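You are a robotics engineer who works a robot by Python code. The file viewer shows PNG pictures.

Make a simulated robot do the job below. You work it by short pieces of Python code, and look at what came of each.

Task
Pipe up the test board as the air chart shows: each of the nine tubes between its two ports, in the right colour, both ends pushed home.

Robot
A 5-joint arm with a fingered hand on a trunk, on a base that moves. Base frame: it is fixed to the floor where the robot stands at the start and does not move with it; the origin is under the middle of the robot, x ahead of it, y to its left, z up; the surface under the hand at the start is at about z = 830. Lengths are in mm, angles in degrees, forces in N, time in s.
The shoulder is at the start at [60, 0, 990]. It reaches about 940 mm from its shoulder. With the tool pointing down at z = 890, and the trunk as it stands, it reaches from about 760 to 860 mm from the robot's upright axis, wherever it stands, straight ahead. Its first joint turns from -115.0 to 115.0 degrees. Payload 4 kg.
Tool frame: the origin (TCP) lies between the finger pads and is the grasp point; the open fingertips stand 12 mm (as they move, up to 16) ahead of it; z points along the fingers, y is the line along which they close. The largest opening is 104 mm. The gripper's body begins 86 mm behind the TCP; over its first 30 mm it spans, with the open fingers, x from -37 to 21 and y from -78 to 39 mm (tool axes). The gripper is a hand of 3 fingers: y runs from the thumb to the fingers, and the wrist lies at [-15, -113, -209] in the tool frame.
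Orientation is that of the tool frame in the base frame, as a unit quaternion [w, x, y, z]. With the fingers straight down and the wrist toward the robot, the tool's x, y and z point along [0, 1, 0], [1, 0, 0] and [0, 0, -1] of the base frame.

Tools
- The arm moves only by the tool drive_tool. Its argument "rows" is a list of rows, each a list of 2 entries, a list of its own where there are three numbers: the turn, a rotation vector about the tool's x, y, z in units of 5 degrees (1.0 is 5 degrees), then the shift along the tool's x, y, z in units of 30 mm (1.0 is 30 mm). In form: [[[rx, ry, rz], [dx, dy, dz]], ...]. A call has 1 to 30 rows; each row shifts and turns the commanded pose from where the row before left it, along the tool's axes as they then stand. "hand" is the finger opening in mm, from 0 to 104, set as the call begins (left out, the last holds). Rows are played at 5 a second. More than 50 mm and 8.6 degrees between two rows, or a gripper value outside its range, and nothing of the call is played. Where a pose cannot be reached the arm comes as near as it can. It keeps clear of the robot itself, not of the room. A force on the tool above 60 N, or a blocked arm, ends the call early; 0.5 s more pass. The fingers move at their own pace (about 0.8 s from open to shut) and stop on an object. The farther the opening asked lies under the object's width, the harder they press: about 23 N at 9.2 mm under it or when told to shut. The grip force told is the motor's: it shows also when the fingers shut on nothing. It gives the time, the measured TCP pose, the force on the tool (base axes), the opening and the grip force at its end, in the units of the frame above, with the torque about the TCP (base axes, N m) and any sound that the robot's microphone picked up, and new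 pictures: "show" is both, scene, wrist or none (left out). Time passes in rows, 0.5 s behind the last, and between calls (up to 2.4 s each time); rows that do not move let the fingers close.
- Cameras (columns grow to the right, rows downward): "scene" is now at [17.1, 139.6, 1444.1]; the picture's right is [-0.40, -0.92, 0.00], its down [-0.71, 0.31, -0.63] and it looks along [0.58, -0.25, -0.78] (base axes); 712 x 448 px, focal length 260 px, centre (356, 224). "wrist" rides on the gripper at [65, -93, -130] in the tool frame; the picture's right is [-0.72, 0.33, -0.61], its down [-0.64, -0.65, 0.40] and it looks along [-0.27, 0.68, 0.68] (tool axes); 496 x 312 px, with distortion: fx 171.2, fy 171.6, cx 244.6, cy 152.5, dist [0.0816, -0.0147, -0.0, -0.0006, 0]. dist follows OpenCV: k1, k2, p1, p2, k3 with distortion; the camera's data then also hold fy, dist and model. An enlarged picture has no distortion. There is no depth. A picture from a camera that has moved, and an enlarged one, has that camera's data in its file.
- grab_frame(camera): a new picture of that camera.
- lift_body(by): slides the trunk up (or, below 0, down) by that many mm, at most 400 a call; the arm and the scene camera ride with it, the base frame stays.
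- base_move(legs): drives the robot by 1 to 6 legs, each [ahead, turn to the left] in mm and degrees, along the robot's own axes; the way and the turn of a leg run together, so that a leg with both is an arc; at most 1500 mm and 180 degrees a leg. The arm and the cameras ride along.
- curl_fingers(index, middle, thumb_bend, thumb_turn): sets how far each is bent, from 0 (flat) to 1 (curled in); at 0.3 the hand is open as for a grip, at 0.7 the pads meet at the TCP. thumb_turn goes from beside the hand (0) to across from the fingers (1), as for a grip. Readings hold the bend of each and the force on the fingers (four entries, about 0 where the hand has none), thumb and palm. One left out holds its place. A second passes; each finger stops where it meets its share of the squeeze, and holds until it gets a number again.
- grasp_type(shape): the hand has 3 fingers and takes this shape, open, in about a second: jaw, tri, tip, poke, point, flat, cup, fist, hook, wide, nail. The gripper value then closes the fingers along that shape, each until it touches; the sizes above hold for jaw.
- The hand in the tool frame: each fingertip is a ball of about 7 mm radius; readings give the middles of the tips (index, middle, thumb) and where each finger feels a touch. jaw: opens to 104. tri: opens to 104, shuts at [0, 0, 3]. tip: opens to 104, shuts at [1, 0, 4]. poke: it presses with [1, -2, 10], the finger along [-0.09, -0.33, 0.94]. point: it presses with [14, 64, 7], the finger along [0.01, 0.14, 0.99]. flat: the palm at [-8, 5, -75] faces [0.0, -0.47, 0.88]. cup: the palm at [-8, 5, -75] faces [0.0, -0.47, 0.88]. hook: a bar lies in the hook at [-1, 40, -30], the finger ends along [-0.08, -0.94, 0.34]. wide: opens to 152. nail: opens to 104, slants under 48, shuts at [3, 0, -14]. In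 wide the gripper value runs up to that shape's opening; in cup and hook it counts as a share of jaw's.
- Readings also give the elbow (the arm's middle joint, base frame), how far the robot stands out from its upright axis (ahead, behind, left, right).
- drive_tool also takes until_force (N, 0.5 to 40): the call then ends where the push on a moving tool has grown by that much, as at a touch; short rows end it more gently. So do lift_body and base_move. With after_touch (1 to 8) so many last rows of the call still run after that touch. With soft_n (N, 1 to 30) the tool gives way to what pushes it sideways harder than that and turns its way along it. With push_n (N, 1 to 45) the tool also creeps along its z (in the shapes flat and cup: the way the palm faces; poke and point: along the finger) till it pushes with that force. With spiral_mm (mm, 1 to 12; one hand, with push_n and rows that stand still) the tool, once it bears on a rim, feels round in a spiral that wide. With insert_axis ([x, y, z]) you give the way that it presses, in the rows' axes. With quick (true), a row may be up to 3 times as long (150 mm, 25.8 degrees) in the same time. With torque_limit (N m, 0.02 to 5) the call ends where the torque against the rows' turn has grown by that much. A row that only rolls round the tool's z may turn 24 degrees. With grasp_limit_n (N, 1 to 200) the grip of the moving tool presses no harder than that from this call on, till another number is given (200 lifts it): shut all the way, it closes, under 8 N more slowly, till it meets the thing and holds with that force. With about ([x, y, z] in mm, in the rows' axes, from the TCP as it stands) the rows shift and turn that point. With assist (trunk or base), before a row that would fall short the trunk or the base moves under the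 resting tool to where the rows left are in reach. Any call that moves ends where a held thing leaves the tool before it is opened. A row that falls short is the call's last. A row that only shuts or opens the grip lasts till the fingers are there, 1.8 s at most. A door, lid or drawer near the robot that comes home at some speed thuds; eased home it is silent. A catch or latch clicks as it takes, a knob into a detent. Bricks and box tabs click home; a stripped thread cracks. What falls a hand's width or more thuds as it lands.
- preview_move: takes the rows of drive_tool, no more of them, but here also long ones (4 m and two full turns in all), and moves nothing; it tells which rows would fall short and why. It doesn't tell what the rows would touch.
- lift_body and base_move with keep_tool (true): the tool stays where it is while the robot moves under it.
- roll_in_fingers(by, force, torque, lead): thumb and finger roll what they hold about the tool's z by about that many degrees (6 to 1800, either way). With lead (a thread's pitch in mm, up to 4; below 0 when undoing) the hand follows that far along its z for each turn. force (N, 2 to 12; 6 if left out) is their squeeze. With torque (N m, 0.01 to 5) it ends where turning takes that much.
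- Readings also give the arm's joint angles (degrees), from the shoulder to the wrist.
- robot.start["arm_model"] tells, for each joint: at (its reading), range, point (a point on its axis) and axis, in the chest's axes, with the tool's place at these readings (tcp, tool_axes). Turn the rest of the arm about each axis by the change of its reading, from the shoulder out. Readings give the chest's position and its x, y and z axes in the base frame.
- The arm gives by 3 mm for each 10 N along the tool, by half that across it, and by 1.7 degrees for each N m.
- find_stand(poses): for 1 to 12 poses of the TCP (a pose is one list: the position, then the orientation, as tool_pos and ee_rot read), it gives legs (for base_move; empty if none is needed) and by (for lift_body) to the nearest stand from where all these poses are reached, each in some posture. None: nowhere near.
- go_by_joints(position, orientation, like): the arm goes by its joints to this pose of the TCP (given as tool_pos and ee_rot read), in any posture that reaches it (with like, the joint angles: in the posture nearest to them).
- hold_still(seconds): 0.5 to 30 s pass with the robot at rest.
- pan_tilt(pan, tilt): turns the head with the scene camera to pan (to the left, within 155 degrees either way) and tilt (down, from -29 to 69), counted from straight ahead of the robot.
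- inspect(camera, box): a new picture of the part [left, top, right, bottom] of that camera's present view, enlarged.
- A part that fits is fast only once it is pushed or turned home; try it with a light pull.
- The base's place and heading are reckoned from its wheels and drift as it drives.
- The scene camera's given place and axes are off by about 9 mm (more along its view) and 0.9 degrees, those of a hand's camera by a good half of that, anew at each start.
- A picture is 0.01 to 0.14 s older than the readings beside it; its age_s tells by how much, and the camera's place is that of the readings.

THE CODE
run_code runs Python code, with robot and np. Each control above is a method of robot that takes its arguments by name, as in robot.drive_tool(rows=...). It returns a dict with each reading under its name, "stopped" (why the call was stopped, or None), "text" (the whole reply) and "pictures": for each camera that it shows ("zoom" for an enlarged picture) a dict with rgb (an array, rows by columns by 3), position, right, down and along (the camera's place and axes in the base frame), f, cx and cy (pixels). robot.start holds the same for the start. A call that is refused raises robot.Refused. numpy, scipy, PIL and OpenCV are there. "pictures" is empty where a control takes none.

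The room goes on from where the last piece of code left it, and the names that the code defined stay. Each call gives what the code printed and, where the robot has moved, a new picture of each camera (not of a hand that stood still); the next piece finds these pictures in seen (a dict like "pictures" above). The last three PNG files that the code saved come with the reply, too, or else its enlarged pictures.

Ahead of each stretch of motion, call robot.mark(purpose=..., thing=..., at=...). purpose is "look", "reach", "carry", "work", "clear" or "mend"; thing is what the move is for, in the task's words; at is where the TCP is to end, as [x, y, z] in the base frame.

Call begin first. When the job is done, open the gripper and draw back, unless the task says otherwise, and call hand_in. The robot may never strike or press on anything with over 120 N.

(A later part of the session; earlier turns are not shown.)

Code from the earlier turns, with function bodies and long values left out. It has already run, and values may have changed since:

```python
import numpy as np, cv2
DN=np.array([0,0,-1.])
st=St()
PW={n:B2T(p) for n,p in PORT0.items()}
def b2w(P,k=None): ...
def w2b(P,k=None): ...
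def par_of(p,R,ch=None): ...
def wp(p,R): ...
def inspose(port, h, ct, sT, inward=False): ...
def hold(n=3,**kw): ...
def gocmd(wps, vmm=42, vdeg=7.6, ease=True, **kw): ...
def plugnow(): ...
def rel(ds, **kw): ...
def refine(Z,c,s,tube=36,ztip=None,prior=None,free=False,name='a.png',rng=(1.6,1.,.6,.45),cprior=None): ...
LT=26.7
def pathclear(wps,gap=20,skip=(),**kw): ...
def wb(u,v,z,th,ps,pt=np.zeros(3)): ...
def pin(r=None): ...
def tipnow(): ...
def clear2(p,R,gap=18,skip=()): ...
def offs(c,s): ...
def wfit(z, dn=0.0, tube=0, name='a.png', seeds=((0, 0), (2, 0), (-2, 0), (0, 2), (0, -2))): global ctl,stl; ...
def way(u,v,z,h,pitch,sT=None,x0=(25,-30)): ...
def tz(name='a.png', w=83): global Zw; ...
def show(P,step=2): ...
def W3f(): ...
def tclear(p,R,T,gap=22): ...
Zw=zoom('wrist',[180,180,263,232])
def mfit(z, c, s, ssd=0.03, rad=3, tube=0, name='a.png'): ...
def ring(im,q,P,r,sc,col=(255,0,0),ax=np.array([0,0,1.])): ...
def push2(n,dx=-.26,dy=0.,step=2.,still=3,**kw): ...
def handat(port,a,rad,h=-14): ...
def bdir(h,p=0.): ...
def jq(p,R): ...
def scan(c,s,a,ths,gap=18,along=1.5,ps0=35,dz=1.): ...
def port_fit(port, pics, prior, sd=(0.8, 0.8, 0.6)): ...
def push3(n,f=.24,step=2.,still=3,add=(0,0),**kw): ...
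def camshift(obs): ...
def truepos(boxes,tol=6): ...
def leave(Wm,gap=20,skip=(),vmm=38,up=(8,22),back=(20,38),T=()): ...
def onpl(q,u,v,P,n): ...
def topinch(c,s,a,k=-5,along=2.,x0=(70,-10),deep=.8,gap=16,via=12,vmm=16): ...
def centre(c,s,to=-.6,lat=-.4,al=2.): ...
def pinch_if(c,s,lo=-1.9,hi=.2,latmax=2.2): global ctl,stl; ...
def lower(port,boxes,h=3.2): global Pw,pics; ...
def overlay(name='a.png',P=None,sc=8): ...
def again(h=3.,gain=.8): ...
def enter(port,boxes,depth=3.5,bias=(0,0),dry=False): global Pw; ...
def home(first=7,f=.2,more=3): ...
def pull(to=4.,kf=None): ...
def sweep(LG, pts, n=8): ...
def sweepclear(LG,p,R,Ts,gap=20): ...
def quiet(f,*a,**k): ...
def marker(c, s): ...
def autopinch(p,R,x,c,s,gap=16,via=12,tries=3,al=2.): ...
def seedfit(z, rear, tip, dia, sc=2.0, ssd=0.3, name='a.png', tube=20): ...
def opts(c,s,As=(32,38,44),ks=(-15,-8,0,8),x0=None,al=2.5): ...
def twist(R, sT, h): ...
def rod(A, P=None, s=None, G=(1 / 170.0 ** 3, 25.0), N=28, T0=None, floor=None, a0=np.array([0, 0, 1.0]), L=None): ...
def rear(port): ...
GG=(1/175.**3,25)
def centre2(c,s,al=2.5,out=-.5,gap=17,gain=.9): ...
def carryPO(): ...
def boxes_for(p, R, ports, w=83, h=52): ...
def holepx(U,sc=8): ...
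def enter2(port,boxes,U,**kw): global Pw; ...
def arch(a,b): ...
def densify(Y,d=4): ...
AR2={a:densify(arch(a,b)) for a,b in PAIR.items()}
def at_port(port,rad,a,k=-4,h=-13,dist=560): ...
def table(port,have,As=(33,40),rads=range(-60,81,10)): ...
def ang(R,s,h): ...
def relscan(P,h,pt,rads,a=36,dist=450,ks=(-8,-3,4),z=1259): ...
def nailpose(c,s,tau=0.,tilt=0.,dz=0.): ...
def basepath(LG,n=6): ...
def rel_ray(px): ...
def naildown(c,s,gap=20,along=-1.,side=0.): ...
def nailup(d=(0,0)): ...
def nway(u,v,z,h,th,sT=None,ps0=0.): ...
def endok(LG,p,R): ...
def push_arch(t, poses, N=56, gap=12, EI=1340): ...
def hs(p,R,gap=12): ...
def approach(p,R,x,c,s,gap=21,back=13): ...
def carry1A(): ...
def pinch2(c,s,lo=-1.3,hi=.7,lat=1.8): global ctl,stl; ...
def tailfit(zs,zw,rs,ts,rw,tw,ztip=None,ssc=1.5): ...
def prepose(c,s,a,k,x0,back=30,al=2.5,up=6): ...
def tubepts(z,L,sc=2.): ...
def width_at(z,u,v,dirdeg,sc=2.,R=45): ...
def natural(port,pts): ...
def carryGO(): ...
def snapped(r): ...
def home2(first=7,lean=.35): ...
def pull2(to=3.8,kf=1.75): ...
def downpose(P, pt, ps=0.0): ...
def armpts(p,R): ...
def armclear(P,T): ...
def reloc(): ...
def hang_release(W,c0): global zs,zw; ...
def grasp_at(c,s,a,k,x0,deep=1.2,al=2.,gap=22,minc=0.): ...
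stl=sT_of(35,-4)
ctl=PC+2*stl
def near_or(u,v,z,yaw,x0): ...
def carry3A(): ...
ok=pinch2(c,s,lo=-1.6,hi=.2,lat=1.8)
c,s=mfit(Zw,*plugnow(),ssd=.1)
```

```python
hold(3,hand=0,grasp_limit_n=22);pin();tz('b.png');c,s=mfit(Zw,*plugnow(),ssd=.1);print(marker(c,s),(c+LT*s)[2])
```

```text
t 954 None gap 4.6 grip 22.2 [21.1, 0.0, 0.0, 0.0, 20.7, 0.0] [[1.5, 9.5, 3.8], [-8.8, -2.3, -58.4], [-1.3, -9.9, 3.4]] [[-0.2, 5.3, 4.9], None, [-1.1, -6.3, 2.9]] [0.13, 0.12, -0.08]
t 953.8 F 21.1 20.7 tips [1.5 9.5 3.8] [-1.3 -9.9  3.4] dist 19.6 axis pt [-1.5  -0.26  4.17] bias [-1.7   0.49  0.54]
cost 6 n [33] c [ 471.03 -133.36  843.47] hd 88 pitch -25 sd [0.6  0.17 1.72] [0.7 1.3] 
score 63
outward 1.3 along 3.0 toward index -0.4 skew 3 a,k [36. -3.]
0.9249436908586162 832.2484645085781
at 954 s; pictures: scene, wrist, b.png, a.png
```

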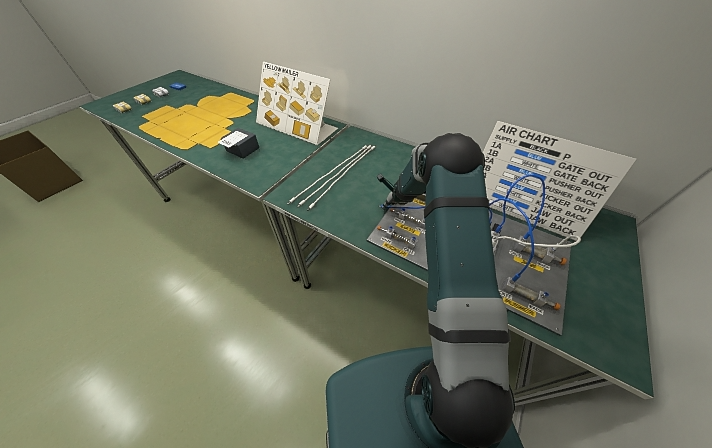

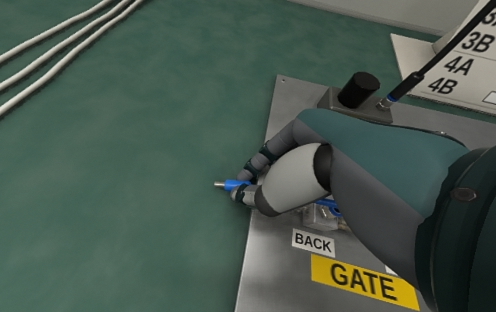

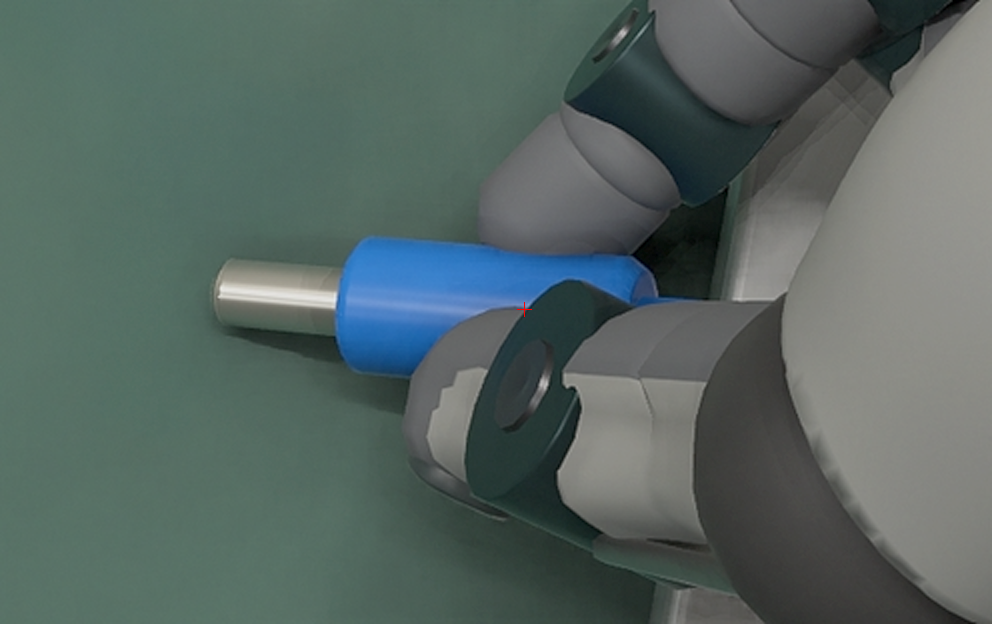

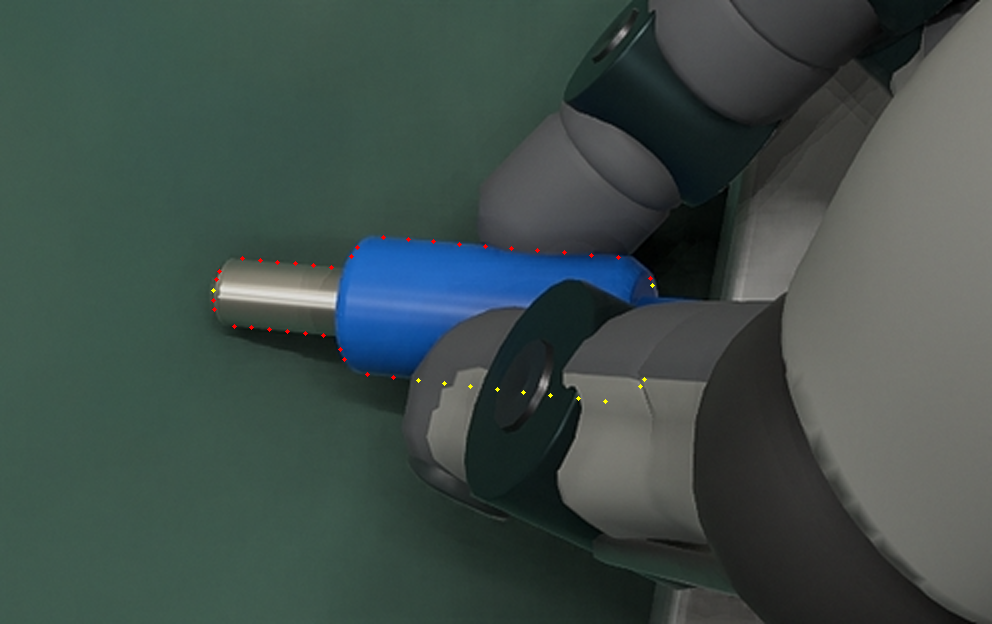

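```python
robot.mark(purpose='mend',thing='free end of the blue 3A tube',at=st.p.round().tolist())
d,n_=quiet(offs,c,s);print(n_,clear2(st.p,st.R,18),clear2(st.p+2*n_,st.R,18))
hold(2,hand=19,grasp_limit_n=12);tz('b.png');c,s=mfit(Zw,c,s,ssd=.1);print(marker(c,s),(c+LT*s)[2])
c2,s2,_=refine({'wrist':Zw},c,s,tube=0,ztip=831.3,name=None,ssd=.03,rng=(.6,.45));offs(c2,s2)
```

```text
[-0.21 -0.4  -0.89] (1.7, 7.4, [2.0, 32.0, -15.0]) (-0.1, 5.5, [2.0, 32.0, -15.0])
t 955 None gap 19.5 grip 0.0 [0.0, 0.0, 0.0, 0.1, 0.1, 0.0] [[-0.5, 17.0, 3.8], [-8.0, -4.3, -49.6], [0.3, -17.7, 3.2]] None [-0.27, 0.02, 0.14]
cost 3 n [38] c [ 470.5  -131.69  843.54] hd 80 pitch -27 sd [0.4  0.16 1.15] [0.5 1. ] 
score 77
outward 0.8 along 4.4 toward index -1.4 skew 4 a,k [36.  4.]
1.6543985375419794 831.5335757679585
cost 4 n [37] c [ 469.72 -131.86  845.76] hd 80 pitch -27 sd [0.21 0.14 0.61] [0.4 0.9] 
outward -0.8 along 3.1 toward index -2.6 skew 4 a,k [36.  4.]
at 955 s; pictures: scene, wrist, b.png, a.png
```

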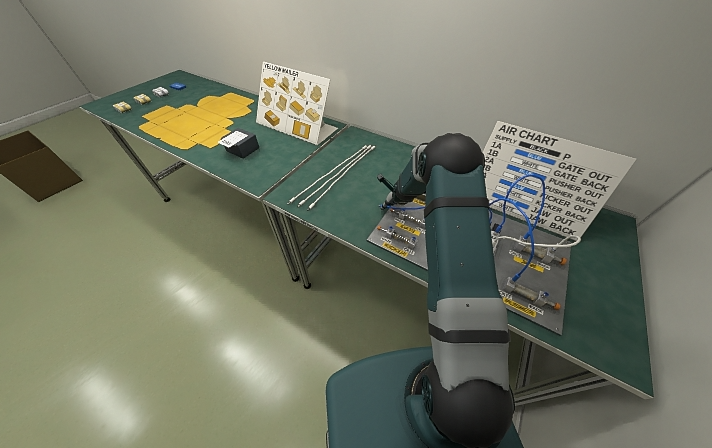

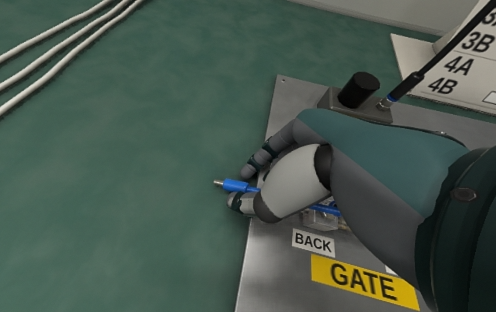

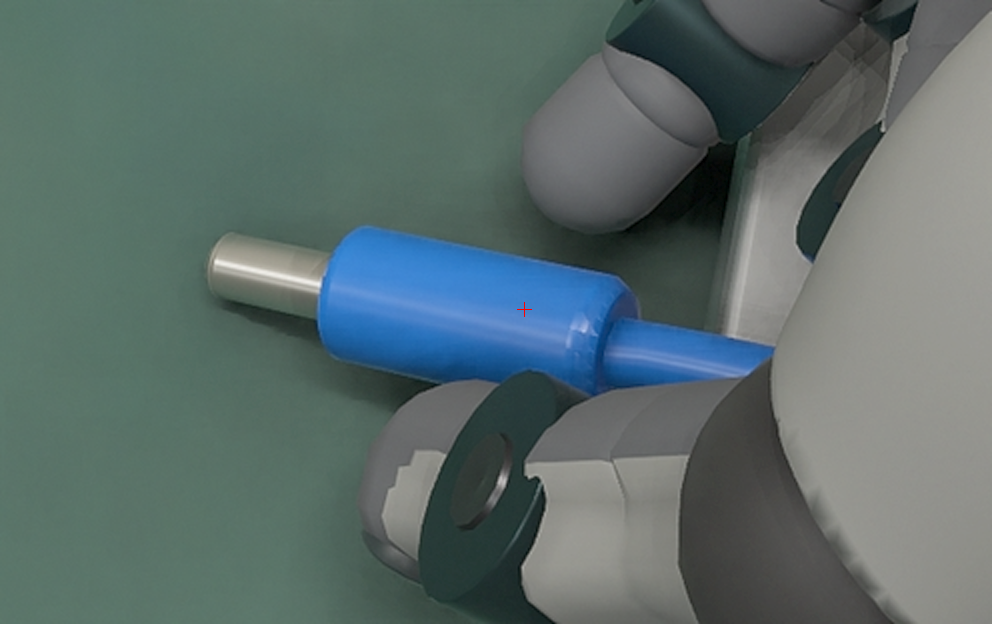

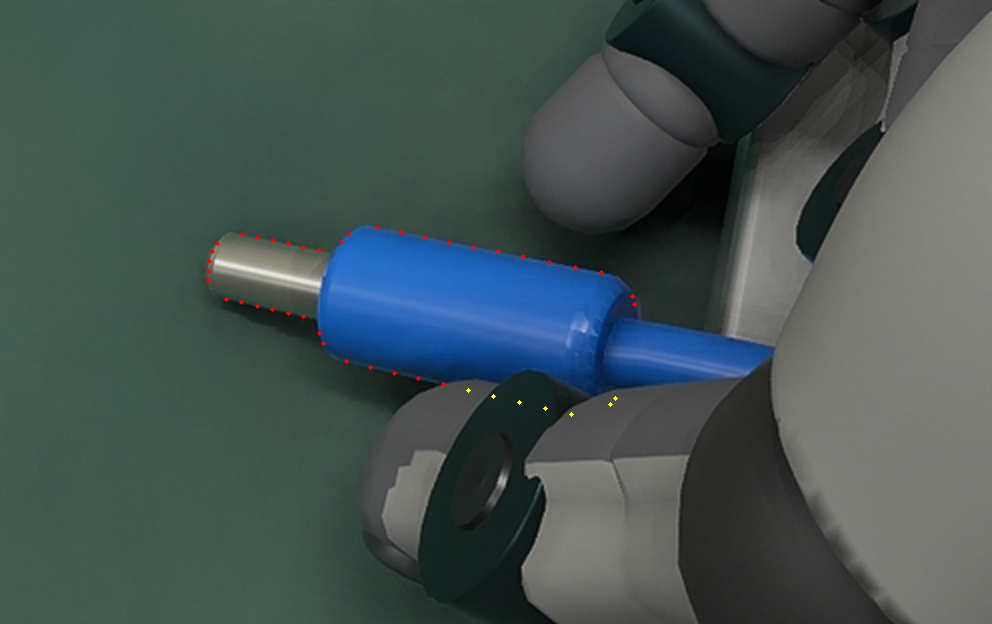

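```python
c,s=centre2(c,s,al=2.5,out=-1.2,gap=16,gain=1.);print(st.r['wrist_force'],st.r.get('mean force'))
ok=pinch2(c,s,lo=-2.4,hi=-.4,lat=1.8);print(ok,marker(*plugnow()))
```

```text
move [-1.62  0.82 -2.05]
cost 5 n [39] c [ 469.76 -131.67  846.  ] hd 79 pitch -27 sd [0.34 0.13 0.95] [0.4 0.8] 
score 81
outward -2.8 along 2.7 toward index -1.2 skew 7 a,k [36.  5.]
mark -0.4
[0.3, 0.3, 1.0] [-0.1, -0.13, 0.17]
not centred
False 0.6355599469854933
at 956 s; pictures: scene, wrist, b.png, a.png
```

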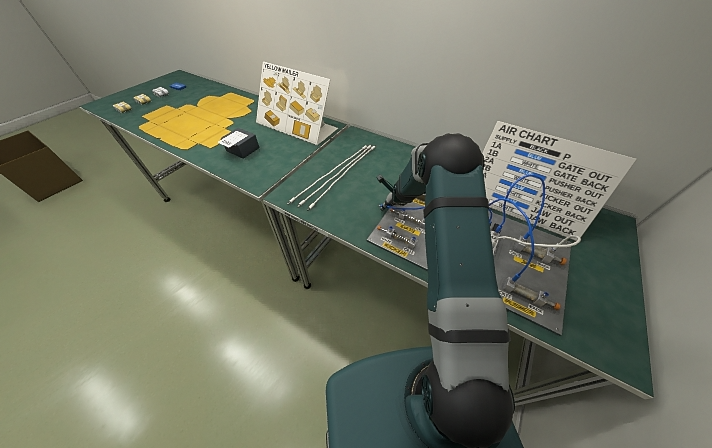

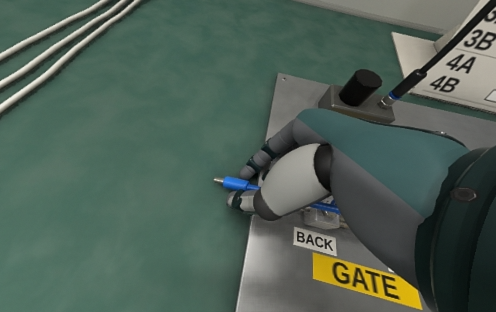

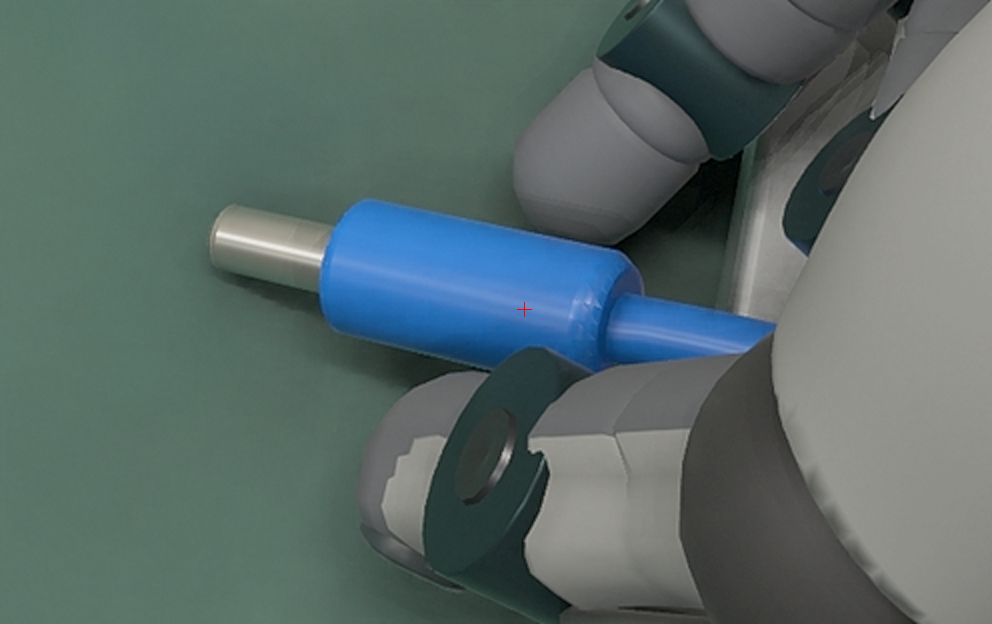

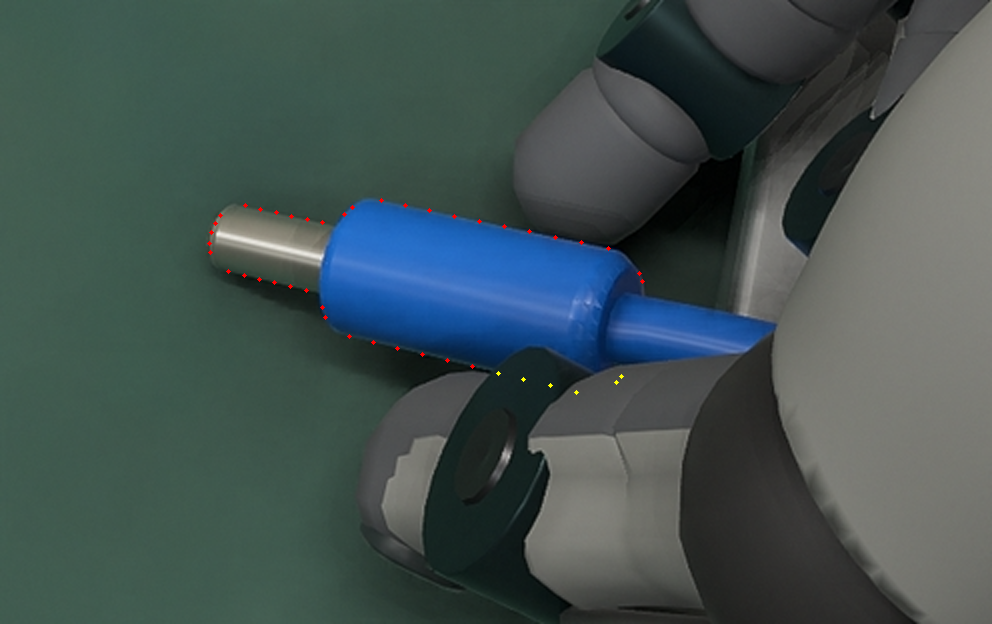

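```python
ok=pinch2(c,s,lo=-3,hi=-.4,lat=1.8);print(ok,marker(*plugnow()));hold(1);pin()
```

```text
t 958 None gap 5.7 grip 12.2 [11.0, 0.1, 0.0, 0.0, 11.2, 0.1] [[2.6, 9.1, 5.1], [-7.6, -2.6, -53.6], [0.0, -10.5, 3.0]] [[3.7, 5.8, 3.0], None, [1.0, -6.2, 2.6]] [0.11, 0.14, 0.09]
t 957.8 F 11.0 11.2 tips [2.6 9.1 5.1] [  0.  -10.5   3. ] dist 19.9 axis pt [3.71 0.23 1.13] bias [ 2.73  0.87 -3.34]
cost 10 n [36] c [ 471.47 -130.99  844.81] hd 88 pitch -22 sd [0.38 0.16 1.04] [0.7 1.4] 
outward -2.0 along 3.8 toward index 1.1 skew 5 a,k [39. -4.]
True -2.031935201831045
t 958 None gap 5.7 grip 11.6 [11.0, 0.0, 0.1, 0.0, 11.2, 0.0] [[2.6, 9.1, 5.1], [-8.1, -3.5, -56.1], [0.0, -10.5, 3.0]] [[3.2, 6.1, 3.0], None, [1.3, -6.2, 1.6]] [0.19, -0.48, -0.14]
t 958.1 F 11.0 11.2 tips [2.6 9.1 5.1] [  0.  -10.5   3. ] dist 19.9 axis pt [ 3.45  0.24 -0.07] bias [ 2.41  0.58 -4.75]
at 958 s; pictures: scene, wrist, b.png
```

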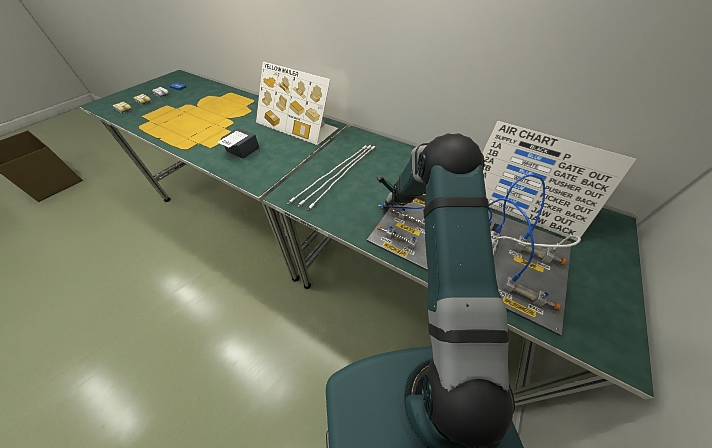

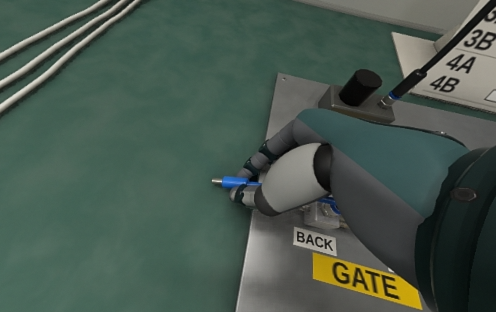

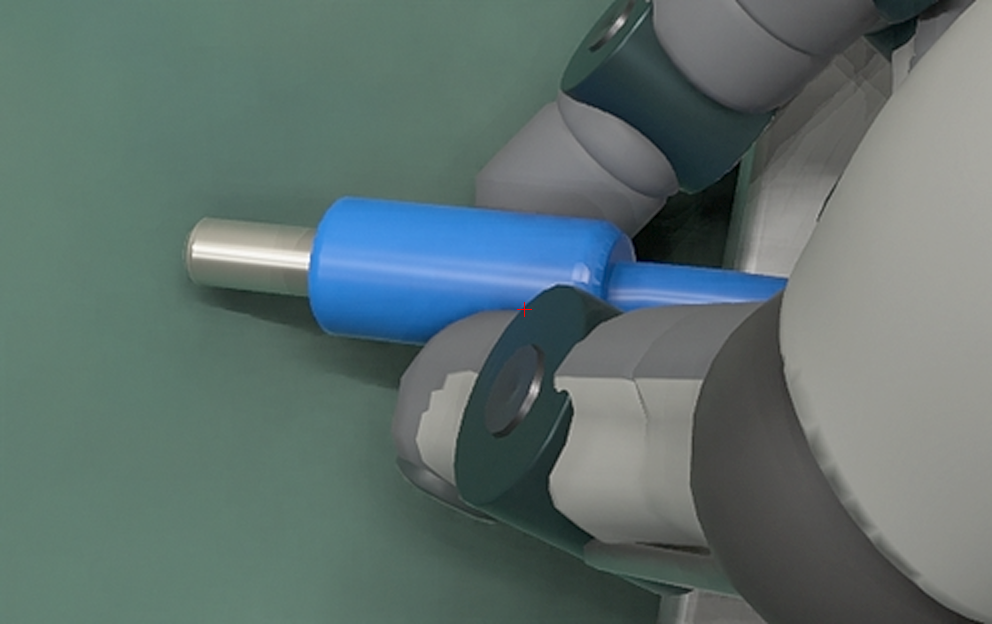

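```python
d,n_=quiet(offs,*plugnow());p2=st.p.copy()
quiet(rel,[[0,0,0],-n_*.5,-n_*.5,[0,0,0],[0,0,0]],hand=19);print(st.p-p2,(st.p-p2)@n_)
tz('b.png');c,s=mfit(Zw,c,s,ssd=.1);print(marker(c,s),(c+LT*s)[2])
c2,s2,_=refine({'wrist':Zw},c,s,tube=0,ztip=830.7,name=None,ssd=.03,rng=(.6,.45));offs(c2,s2)
```

```text
[-0.9  1.7  1.1] -1.3441912936484868
cost 5 n [44] c [ 470.04 -129.78  845.14] hd 79 pitch -26 sd [0.29 0.12 0.85] [0.4 0.9] 
score 90
outward -1.3 along 4.0 toward index 0.6 skew 7 a,k [38.  4.]
-0.7872169800533856 833.6387205838595
cost 5 n [44] c [ 470.1  -129.78  844.94] hd 79 pitch -25 sd [0.17 0.11 0.5 ] [0.4 0.8] 
outward -1.2 along 4.1 toward index 0.7 skew 7 a,k [38.  4.]
at 960 s; pictures: scene, wrist, b.png, a.png
```

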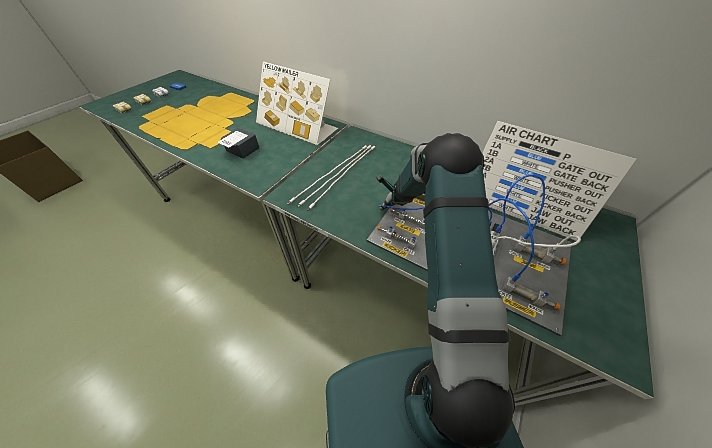

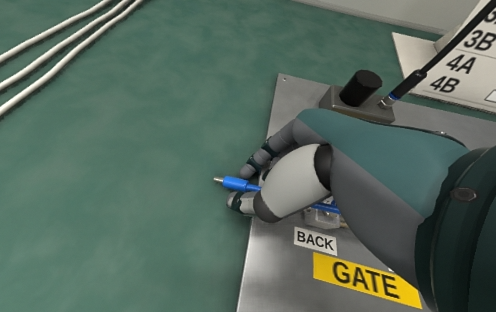

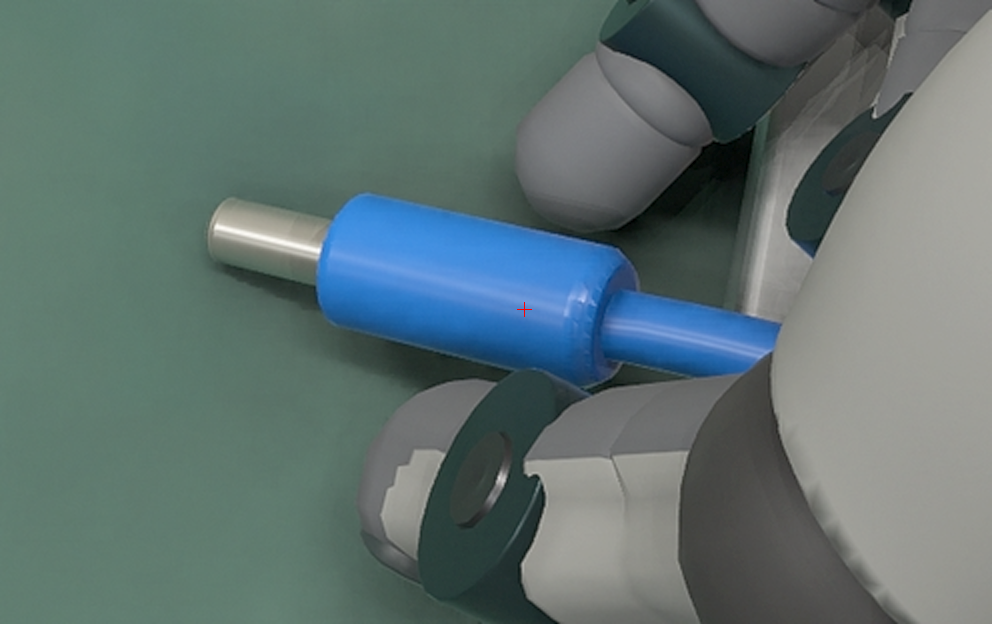

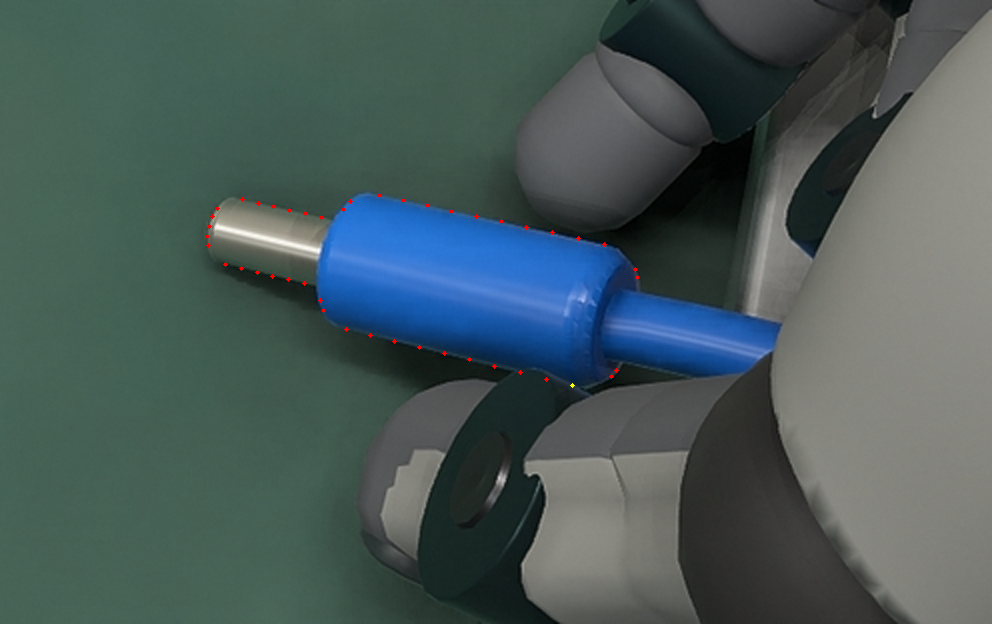

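```python
ok=pinch2(c,s,lo=-2,hi=-.4,lat=1.8);print(ok,marker(*plugnow()));hold(1);pin()
```

```text
t 962 None gap 5.6 grip 12.5 [11.2, 0.0, 0.0, 0.1, 11.1, 0.0] [[2.2, 9.1, 4.3], [-9.2, -3.3, -54.6], [-0.1, -12.3, 2.1]] [[1.1, 4.9, 4.5], None, [1.1, -6.2, 3.0]] [-0.03, 0.04, 0.1]
t 961.5 F 11.2 11.1 tips [2.2 9.1 4.3] [ -0.1 -12.3   2.1] dist 21.6 axis pt [ 0.93 -0.64  4.27] bias [-0.34  0.03  1.04]
cost 11 n [37] c [ 469.7  -129.24  844.52] hd 85 pitch -23 sd [0.24 0.15 0.66] [0.5 1. ] 
outward -0.4 along 4.7 toward index 1.1 skew 7 a,k [39. -2.]
True -0.6338018056647556
t 962 None gap 5.6 grip 12.1 [11.2, 0.0, 0.1, 0.0, 11.2, 0.0] [[2.2, 9.1, 4.3], [-8.8, -3.5, -56.1], [-0.1, -12.3, 2.1]] [[1.2, 5.8, 4.5], None, [1.6, -5.7, 3.5]] [0.07, -0.21, -0.46]
t 961.8 F 11.2 11.2 tips [2.2 9.1 4.3] [ -0.1 -12.3   2.1] dist 21.6 axis pt [1.28 0.03 4.71] bias [-0.25 -0.04  1.43]
at 962 s; pictures: scene, wrist, b.png
```

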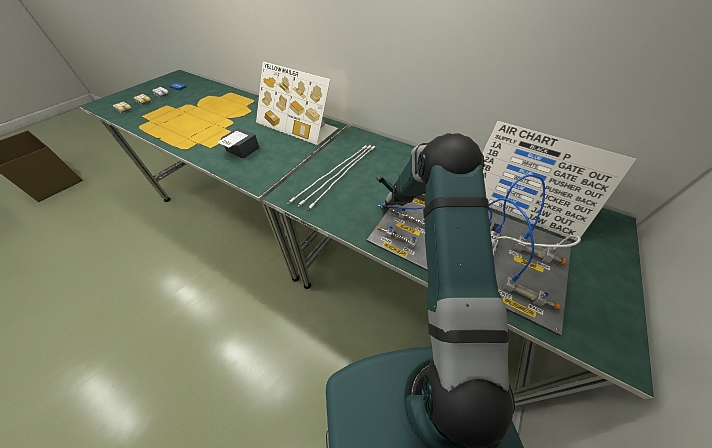

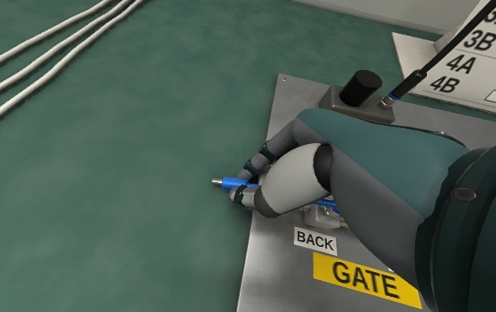

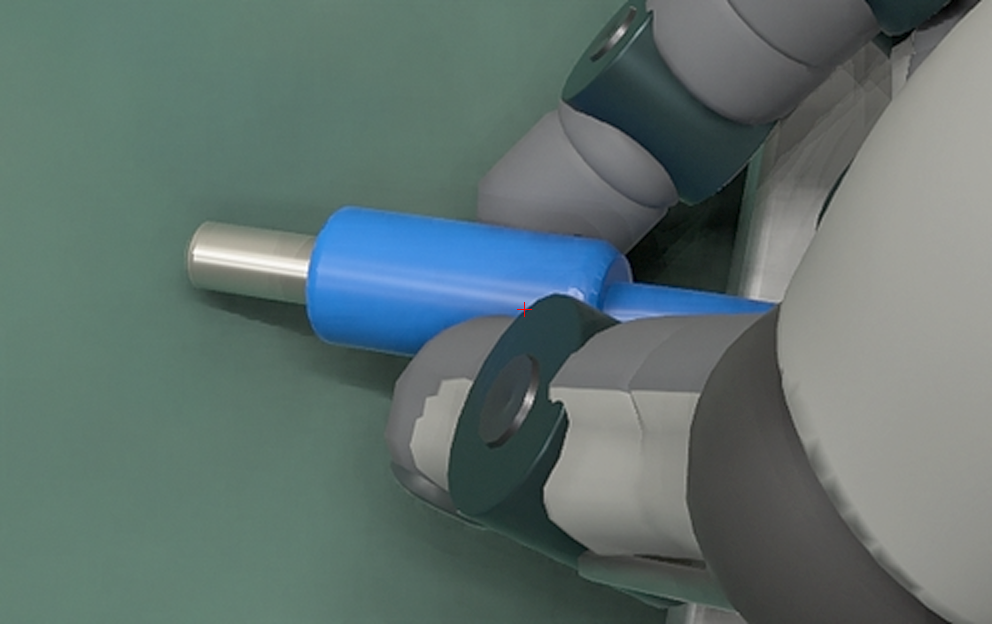

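```python
pts=[(465,-150,885),(430,-185,925),(395,-240,945),(370,-295,940),(366,-310,925)]
print(natural('3A',pts))
p,R=inspose('KO',13,ctl,stl);print(wp(p,R),jq(p,R),clear2(p,R,12))
p0,R0=inspose('KO',-14,ctl,stl);print(clear2(p0,R0,22,skip=('KO',)))
Y,T,M=rod(rear('3A'),PW['KO']+[0,0,13+26.7],s=DN,G=GG);print(M, Y[::4].round())
for k in ('1A','2A'): print(k,tclear(p,R,AR2[k],12),tclear(p0,R0,AR2[k],22))
```

```text
[(465, -150, 885, 100, -43), (430, -185, 925, 107, -50), (395, -240, 945, 117, -61), (370, -295, 940, 127, -73), (366, -310, 925, 130, -78)]
[ 350.32 -294.31  933.8    37.38  -51.81] (True, [11, 26, 139, -38, -52]) (37.6, 50.1, [0.0, -19.0, -13.0])
(29.7, 41.0, [0.0, -24.0, -13.0])
[-2.84 -2.38 -0.  ] [[ 527. -502.  926.]
 [ 522. -496.  990.]
 [ 503. -474. 1047.]
 [ 470. -434. 1083.]
 [ 429. -385. 1087.]
 [ 394. -343. 1056.]
 [ 372. -317. 1002.]
 [ 366. -310.  939.]]
1A (89, [0.0, 13.0, 4.0]) (88, [0.0, 18.0, 4.0])
2A (208, [0.0, -17.0, 10.0]) (207, [0.0, -22.0, 10.0])
at 962 s; pictures: none, as the robot has not moved
```

```python
W=[way(476,-143,866,87,-29,x0=(52,45)),way(458,-160,902,97,-42,x0=(45,25)),way(422,-200,936,107,-55,x0=(40,0)),way(386,-260,950,117,-70,x0=(36,-25)),way(368,-302,942,122,-85,x0=(36,-45)),wp(*inspose('KO',13,ctl,stl))]
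print(np.array(W).round(),par_of(st.p,st.R));P=pathclear(W,12,vmm=28,vdeg=5);show(P)
print([tclear(a,b,AR2['1A'],12)[0] for a,b in P])
print(boxes_for(*inspose('KO',13,ctl,stl),['KO','KB','GB','1B','2B']))
```

```text
[[ 468. -133.  866.   73.   64.]
 [ 449. -150.  902.   28.    5.]
 [ 411. -188.  936.   36.   -8.]
 [ 373. -246.  950.   39.  -26.]
 [ 353. -288.  942.   38.  -46.]
 [ 350. -294.  934.   37.  -52.]] (np.float64(56.70352345351591), np.float64(53.772926556268025))
n 32 all ok True qmin [  7.  24.   0.  78.   0. -39. -52.] qmax [ 11.  56.   0. 139.   0.  28.  63.]
[3.6, 6.3, 9.4, 12.2, 14.1, 15.7, 16.8, 17.9, 19.0, 20.2, 21.3, 21.7, 21.2, 20.8, 20.7, 20.9, 21.0, 22.2, 24.9, 31.6, 48.6, 56.9, 49.2, 48.2, 54.2, 59.0, 51.9, 47.7, 45.5, 43.0, 39.5, 37.6]
   [ 478. -145.  850.] True [ 8. 54. 89.  6. 55.] tube dir -92 pitch -24  y-share 0.95 3.6
   [ 477. -144.  858.] True [ 8. 55. 82. 20. 60.] tube dir -93 pitch -27  y-share 0.88 9.4
   [ 474. -143.  872.] True [ 8. 55. 79. 27. 62.] tube dir -92 pitch -28  y-share 0.85 14.1
   [ 473. -144.  877.] True [ 8. 52. 87. 16. 55.] tube dir -90 pitch -26  y-share 0.92 16.8
   [ 472. -146.  880.] True [ 8. 50. 93.  5. 48.] tube dir -88 pitch -26  y-share 0.97 19.0
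   [ 470. -147.  882.] True [ 8. 48. 98. -6. 41.] tube dir -86 pitch -26  y-share 1.00 21.3
   [ 469. -149.  885.] True [  8.  48. 102. -16.  34.] tube dir -84 pitch -28  y-share 1.00 21.2
   [ 467. -151.  888.] True [  7.  48. 105. -26.  26.] tube dir -83 pitch -30  y-share 0.97 20.7
   [ 464. -154.  892.] True [  7.  48. 108. -34.  17.] tube dir -83 pitch -34  y-share 0.93 21.0
   [ 460. -158.  899.] True [  7.  47. 111. -39.   8.] tube dir -83 pitch -40  y-share 0.86 24.9
   [ 444. -174.  917.] True [  7.  41. 115. -35.  -1.] tube dir -79 pitch -48  y-share 0.85 48.6
   [ 418. -206.  938.] True [  7.  33. 121. -28. -10.] tube dir -72 pitch -56  y-share 0.89 49.2
   [ 396. -241.  948.] True [  9.  28. 127. -27. -20.] tube dir -66 pitch -65  y-share 0.89 54.2
   [ 381. -271.  950.] True [ 10.  25. 133. -29. -31.] tube dir -62 pitch -73  y-share 0.89 51.9
   [ 371. -295.  945.] True [ 11.  24. 137. -33. -41.] tube dir -59 pitch -82  y-share 0.86 45.5
   [ 366. -307.  936.] True [ 11.  26. 139. -37. -50.] tube dir -56 pitch -89  y-share 0.84 39.5
   [ 366. -309.  934.] True [ 11.  26. 139. -38. -52.] tube dir 8 pitch -90  y-share 0.87 37.6
[37, 38, 42, 47, 49, 46, 45, 44, 45, 46, 48, 49, 51, 53, 56, 59, 62, 66, 69, 72, 77, 83, 86, 87, 82, 79, 80, 82, 84, 86, 88, 89]
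{'KO': (array([200., 181.]), 198), 'KB': (array([222., 115.]), 231), 'GB': (array([243., 152.]), 315), '1B': (array([216., 303.]), 279), '2B': (array([207., 343.]), 292)}
at 962 s; pictures: 1622_zoom.png
```

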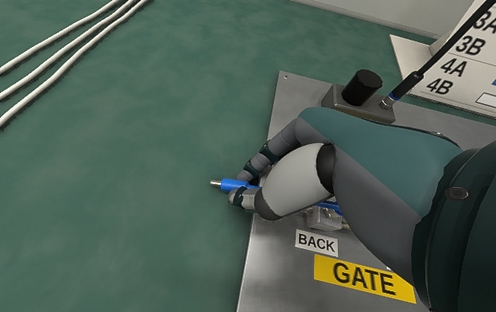

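```python
W=[wb(476,-146,868,54,47),wb(458,-165,904,46,22),way(422,-203,936,105,-55,x0=(40,0)),way(386,-260,950,117,-70,x0=(36,-25)),way(368,-302,942,122,-85,x0=(36,-45)),wp(*inspose('KO',13,ctl,stl))]
print(np.array(W).round());P=pathclear(W,12,vmm=28,vdeg=5);show(P)
```

```text
[[ 468. -136.  868.   54.   47.]
 [ 449. -155.  904.   46.   22.]
 [ 411. -191.  936.   35.   -8.]
 [ 373. -246.  950.   39.  -26.]
 [ 353. -288.  942.   38.  -46.]
 [ 350. -294.  934.   37.  -52.]]
n 24 all ok True qmin [  8.  24.   0.  92.   0. -38. -52.] qmax [ 11.  53.   0. 139.   0.   1.  51.]
[10.3, 16.0, 18.1, 20.8, 24.2, 28.2, 32.6, 37.8, 43.3, 48.7, 51.4, 53.5, 56.4, 52.3, 48.7, 48.9, 55.6, 57.5, 51.1, 47.4, 45.3, 42.9, 39.4, 37.6]
   [ 478. -146.  856.] True [ 8. 53. 92.  1. 51.] tube dir -91 pitch -24  y-share 0.97 10.3
   [ 474. -147.  876.] True [ 8. 50. 95. -2. 43.] tube dir -86 pitch -26  y-share 0.99 18.1
   [ 467. -154.  890.] True [ 8. 47. 99. -6. 33.] tube dir -81 pitch -30  y-share 1.00 24.2
   [ 460. -163.  901.] True [  8.  44. 103. -10.  24.] tube dir -78 pitch -35  y-share 1.00 32.6
   [ 452. -171.  912.] True [  8.  41. 108. -16.  15.] tube dir -75 pitch -40  y-share 0.98 43.3
   [ 443. -180.  921.] True [  8.  39. 113. -23.   7.] tube dir -75 pitch -45  y-share 0.95 51.4
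   [ 431. -192.  930.] True [  8.  37. 118. -29.  -2.] tube dir -75 pitch -50  y-share 0.90 56.4
   [ 416. -210.  939.] True [  8.  33. 123. -31. -11.] tube dir -74 pitch -58  y-share 0.86 48.7
   [ 395. -244.  948.] True [  9.  28. 128. -28. -21.] tube dir -67 pitch -66  y-share 0.88 55.6
   [ 380. -273.  949.] True [ 10.  25. 133. -29. -31.] tube dir -61 pitch -74  y-share 0.89 51.1
   [ 370. -296.  945.] True [ 11.  24. 137. -33. -42.] tube dir -59 pitch -82  y-share 0.86 45.3
   [ 366. -307.  936.] True [ 11.  26. 139. -37. -50.] tube dir -56 pitch -89  y-share 0.84 39.4
   [ 366. -309.  934.] True [ 11.  26. 139. -38. -52.] tube dir 8 pitch -90  y-share 0.87 37.6
at 962 s; pictures: none, as the robot has not moved
```

```python
robot.mark(purpose='carry',thing='blue tube end to KICKER OUT',at=W[-1][:3].round().tolist())
r=gocmd(W,vmm=28,vdeg=5.5);pin();tz('b.png');c,s=wfit(Zw,name=None);print(b2w(tipnow()),s,marker(c,s))
```

```text
t 966 stop None pos [ 350.7 -295.4  932.6] err [ 0.38 -1.09 -1.2 ] rot err 0.3 F [-0.8, 1.2, 0.0] gap 5.8 grip 12.3
t 966.5 F 11.1 11.1 tips [2.2 9.1 4.3] [  1.  -11.8   3.2] dist 21.0 axis pt [ 1.64 -1.02  2.75] bias [ 0.09 -0.05 -1.1 ]
cost 8 n [37] c [ 351.21 -296.23  924.08] hd 163 pitch -87 sd [0.59 0.14 0.3 ] [1.3 0.7] 
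outward -0.2 along 5.0 toward index 1.0 skew 2 a,k [41. -2.]
[ 365.56 -310.35  897.41] [-0.04  0.01 -1.  ] -0.7998971996182227
at 967 s; pictures: scene, wrist, b.png
```

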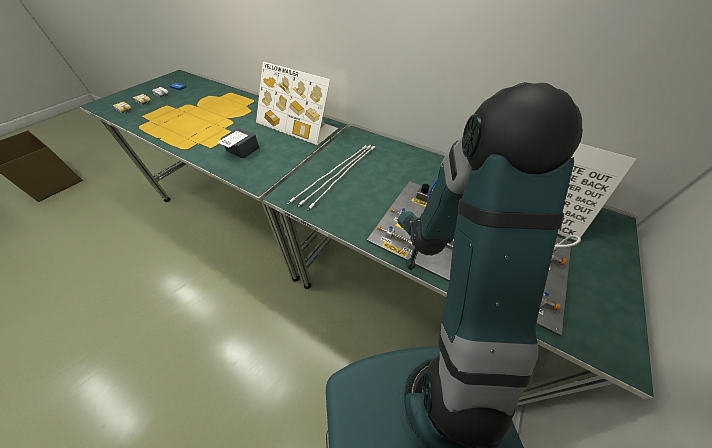

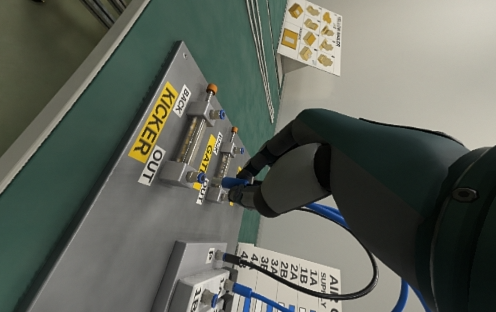

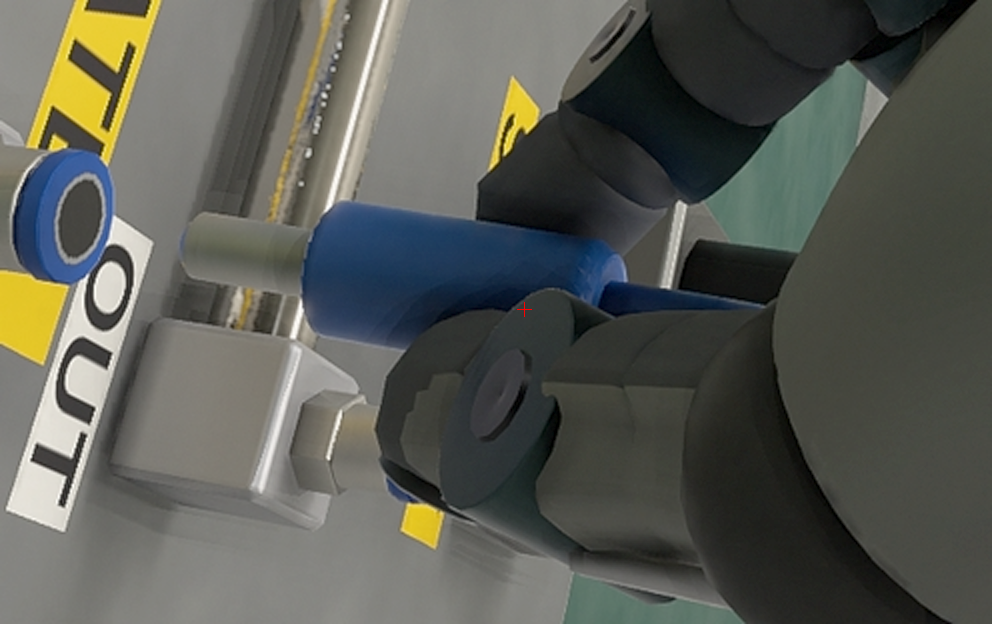

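```python
def bx(u,v,w=83,h=52):
    l=int(np.clip(u-w/2,0,496-w));t=int(np.clip(v-h/2,0,312-h));return [l,t,l+w,t+h]
BX=[bx(200,178),bx(222,115),bx(243,150),bx(215,298)]
robot.mark(purpose='work',thing='blue tube end into KICKER OUT',at=w2b(PW['KO']+[0,0,20]).round().tolist())
lower('KO',BX,h=3.5)
```

```text
anchor [('KO', 0.01), ('KB', 0.02), ('GB', 0.03), ('1B', 0.02)] [-0.75  0.23 -0.78  0.22  0.06  0.13] sd [0.17 0.15 0.14]
offset [-0.8   0.41 -0.78]
t 967 stop None pos [ 349.7 -294.2  922. ] err [ 0.91 -0.62 -2.07] rot err 0.2 F [0.3, -0.3, -0.7] gap 5.8 grip 12.0
cost 7 n [37] c [ 350.6  -295.1   913.53] hd 25 pitch -89 sd [0.59 0.15 0.28] [0.9 0.8] 
outward -0.2 along 5.0 toward index 0.9 skew 3 a,k [41. -2.]
px/mm x [18. 13.] y [ 13. -43.] z [40.  7.] hole at [451. 374.]
tip-hole [1.09 0.1  1.45] [ 0.01  0.01 -1.  ]
at 967 s; pictures: scene, wrist, b.png, a.png
```

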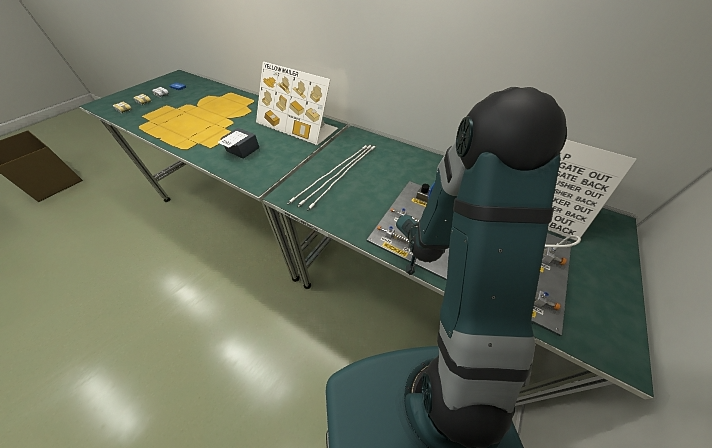

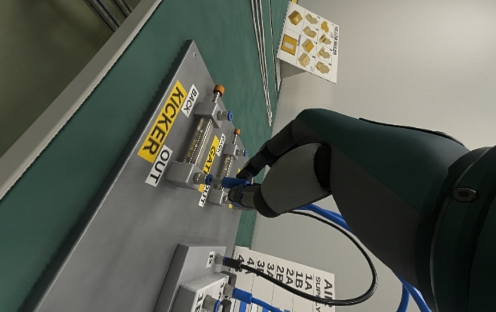

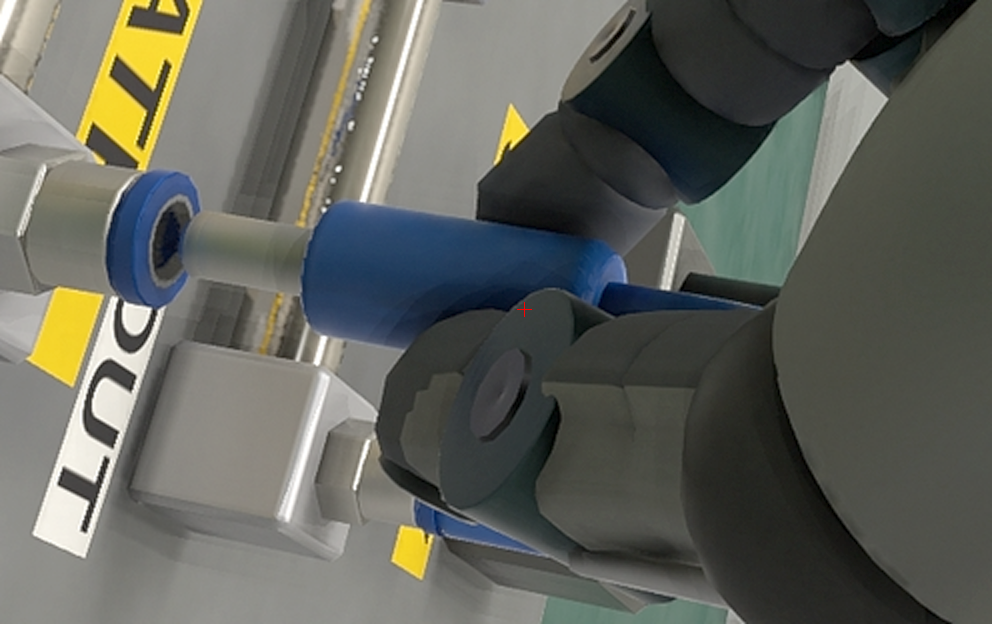

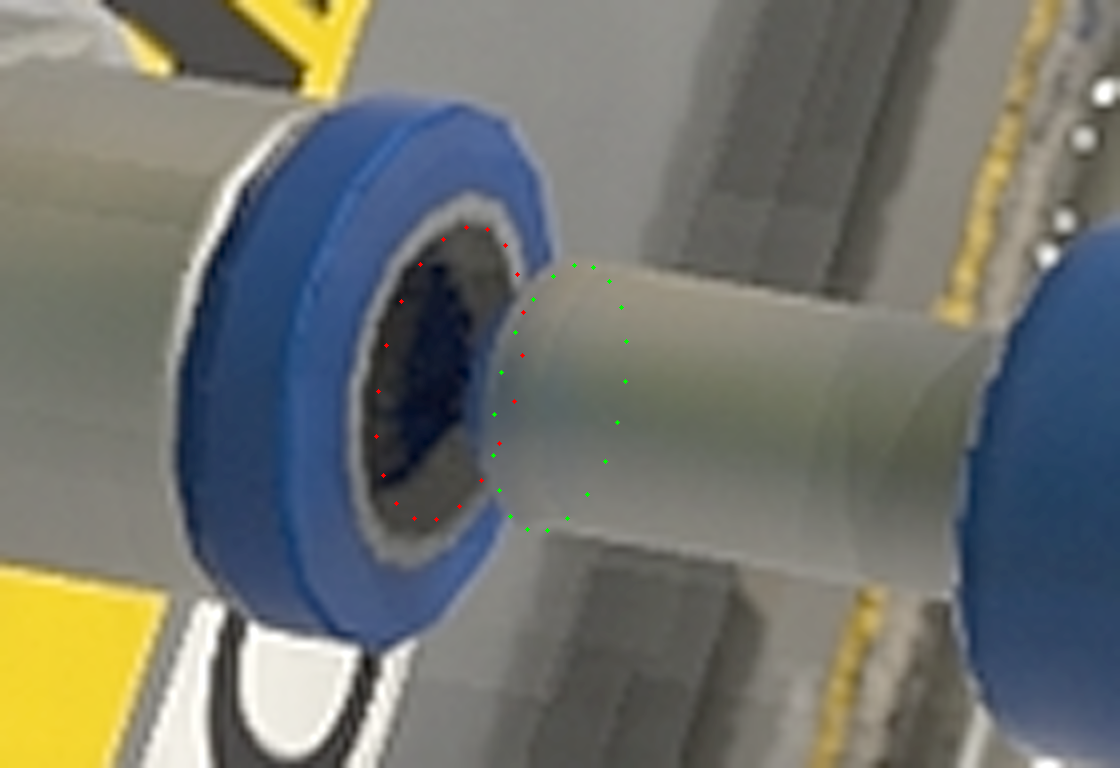

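```python
enter2('KO',[bx(229,116),bx(246,152),bx(220,298)],(442,380))
```

```text
anchor [('KB', 0.01), ('KO', 0.01)] [-0.49  0.38 -1.12 -0.15  0.02  0.07] sd [0.79 0.23 0.43]
tip-hole [0.78 0.23 1.78]
t 969 None pos [ 347.5 -294.2  917.6] F [0.4, -0.7, -0.8] [-0.09, -0.37, 0.0] fing [11.1, 0.0, 0.1, 0.1, 11.3, 0.0] []
px/mm x [17. 12.] y [ 13. -43.] z [40.  7.] hole at [656. 438.]
[-1.48  0.22 -2.62]
t 968.9 F 11.1 11.3 tips [2.2 9.1 4.3] [  1.  -11.8   3.2] dist 21.0 axis pt [ 0.53 -0.29  2.73] bias [-1.35  0.32 -1.24]
at 969 s; pictures: scene, wrist, b.png, a.png
```

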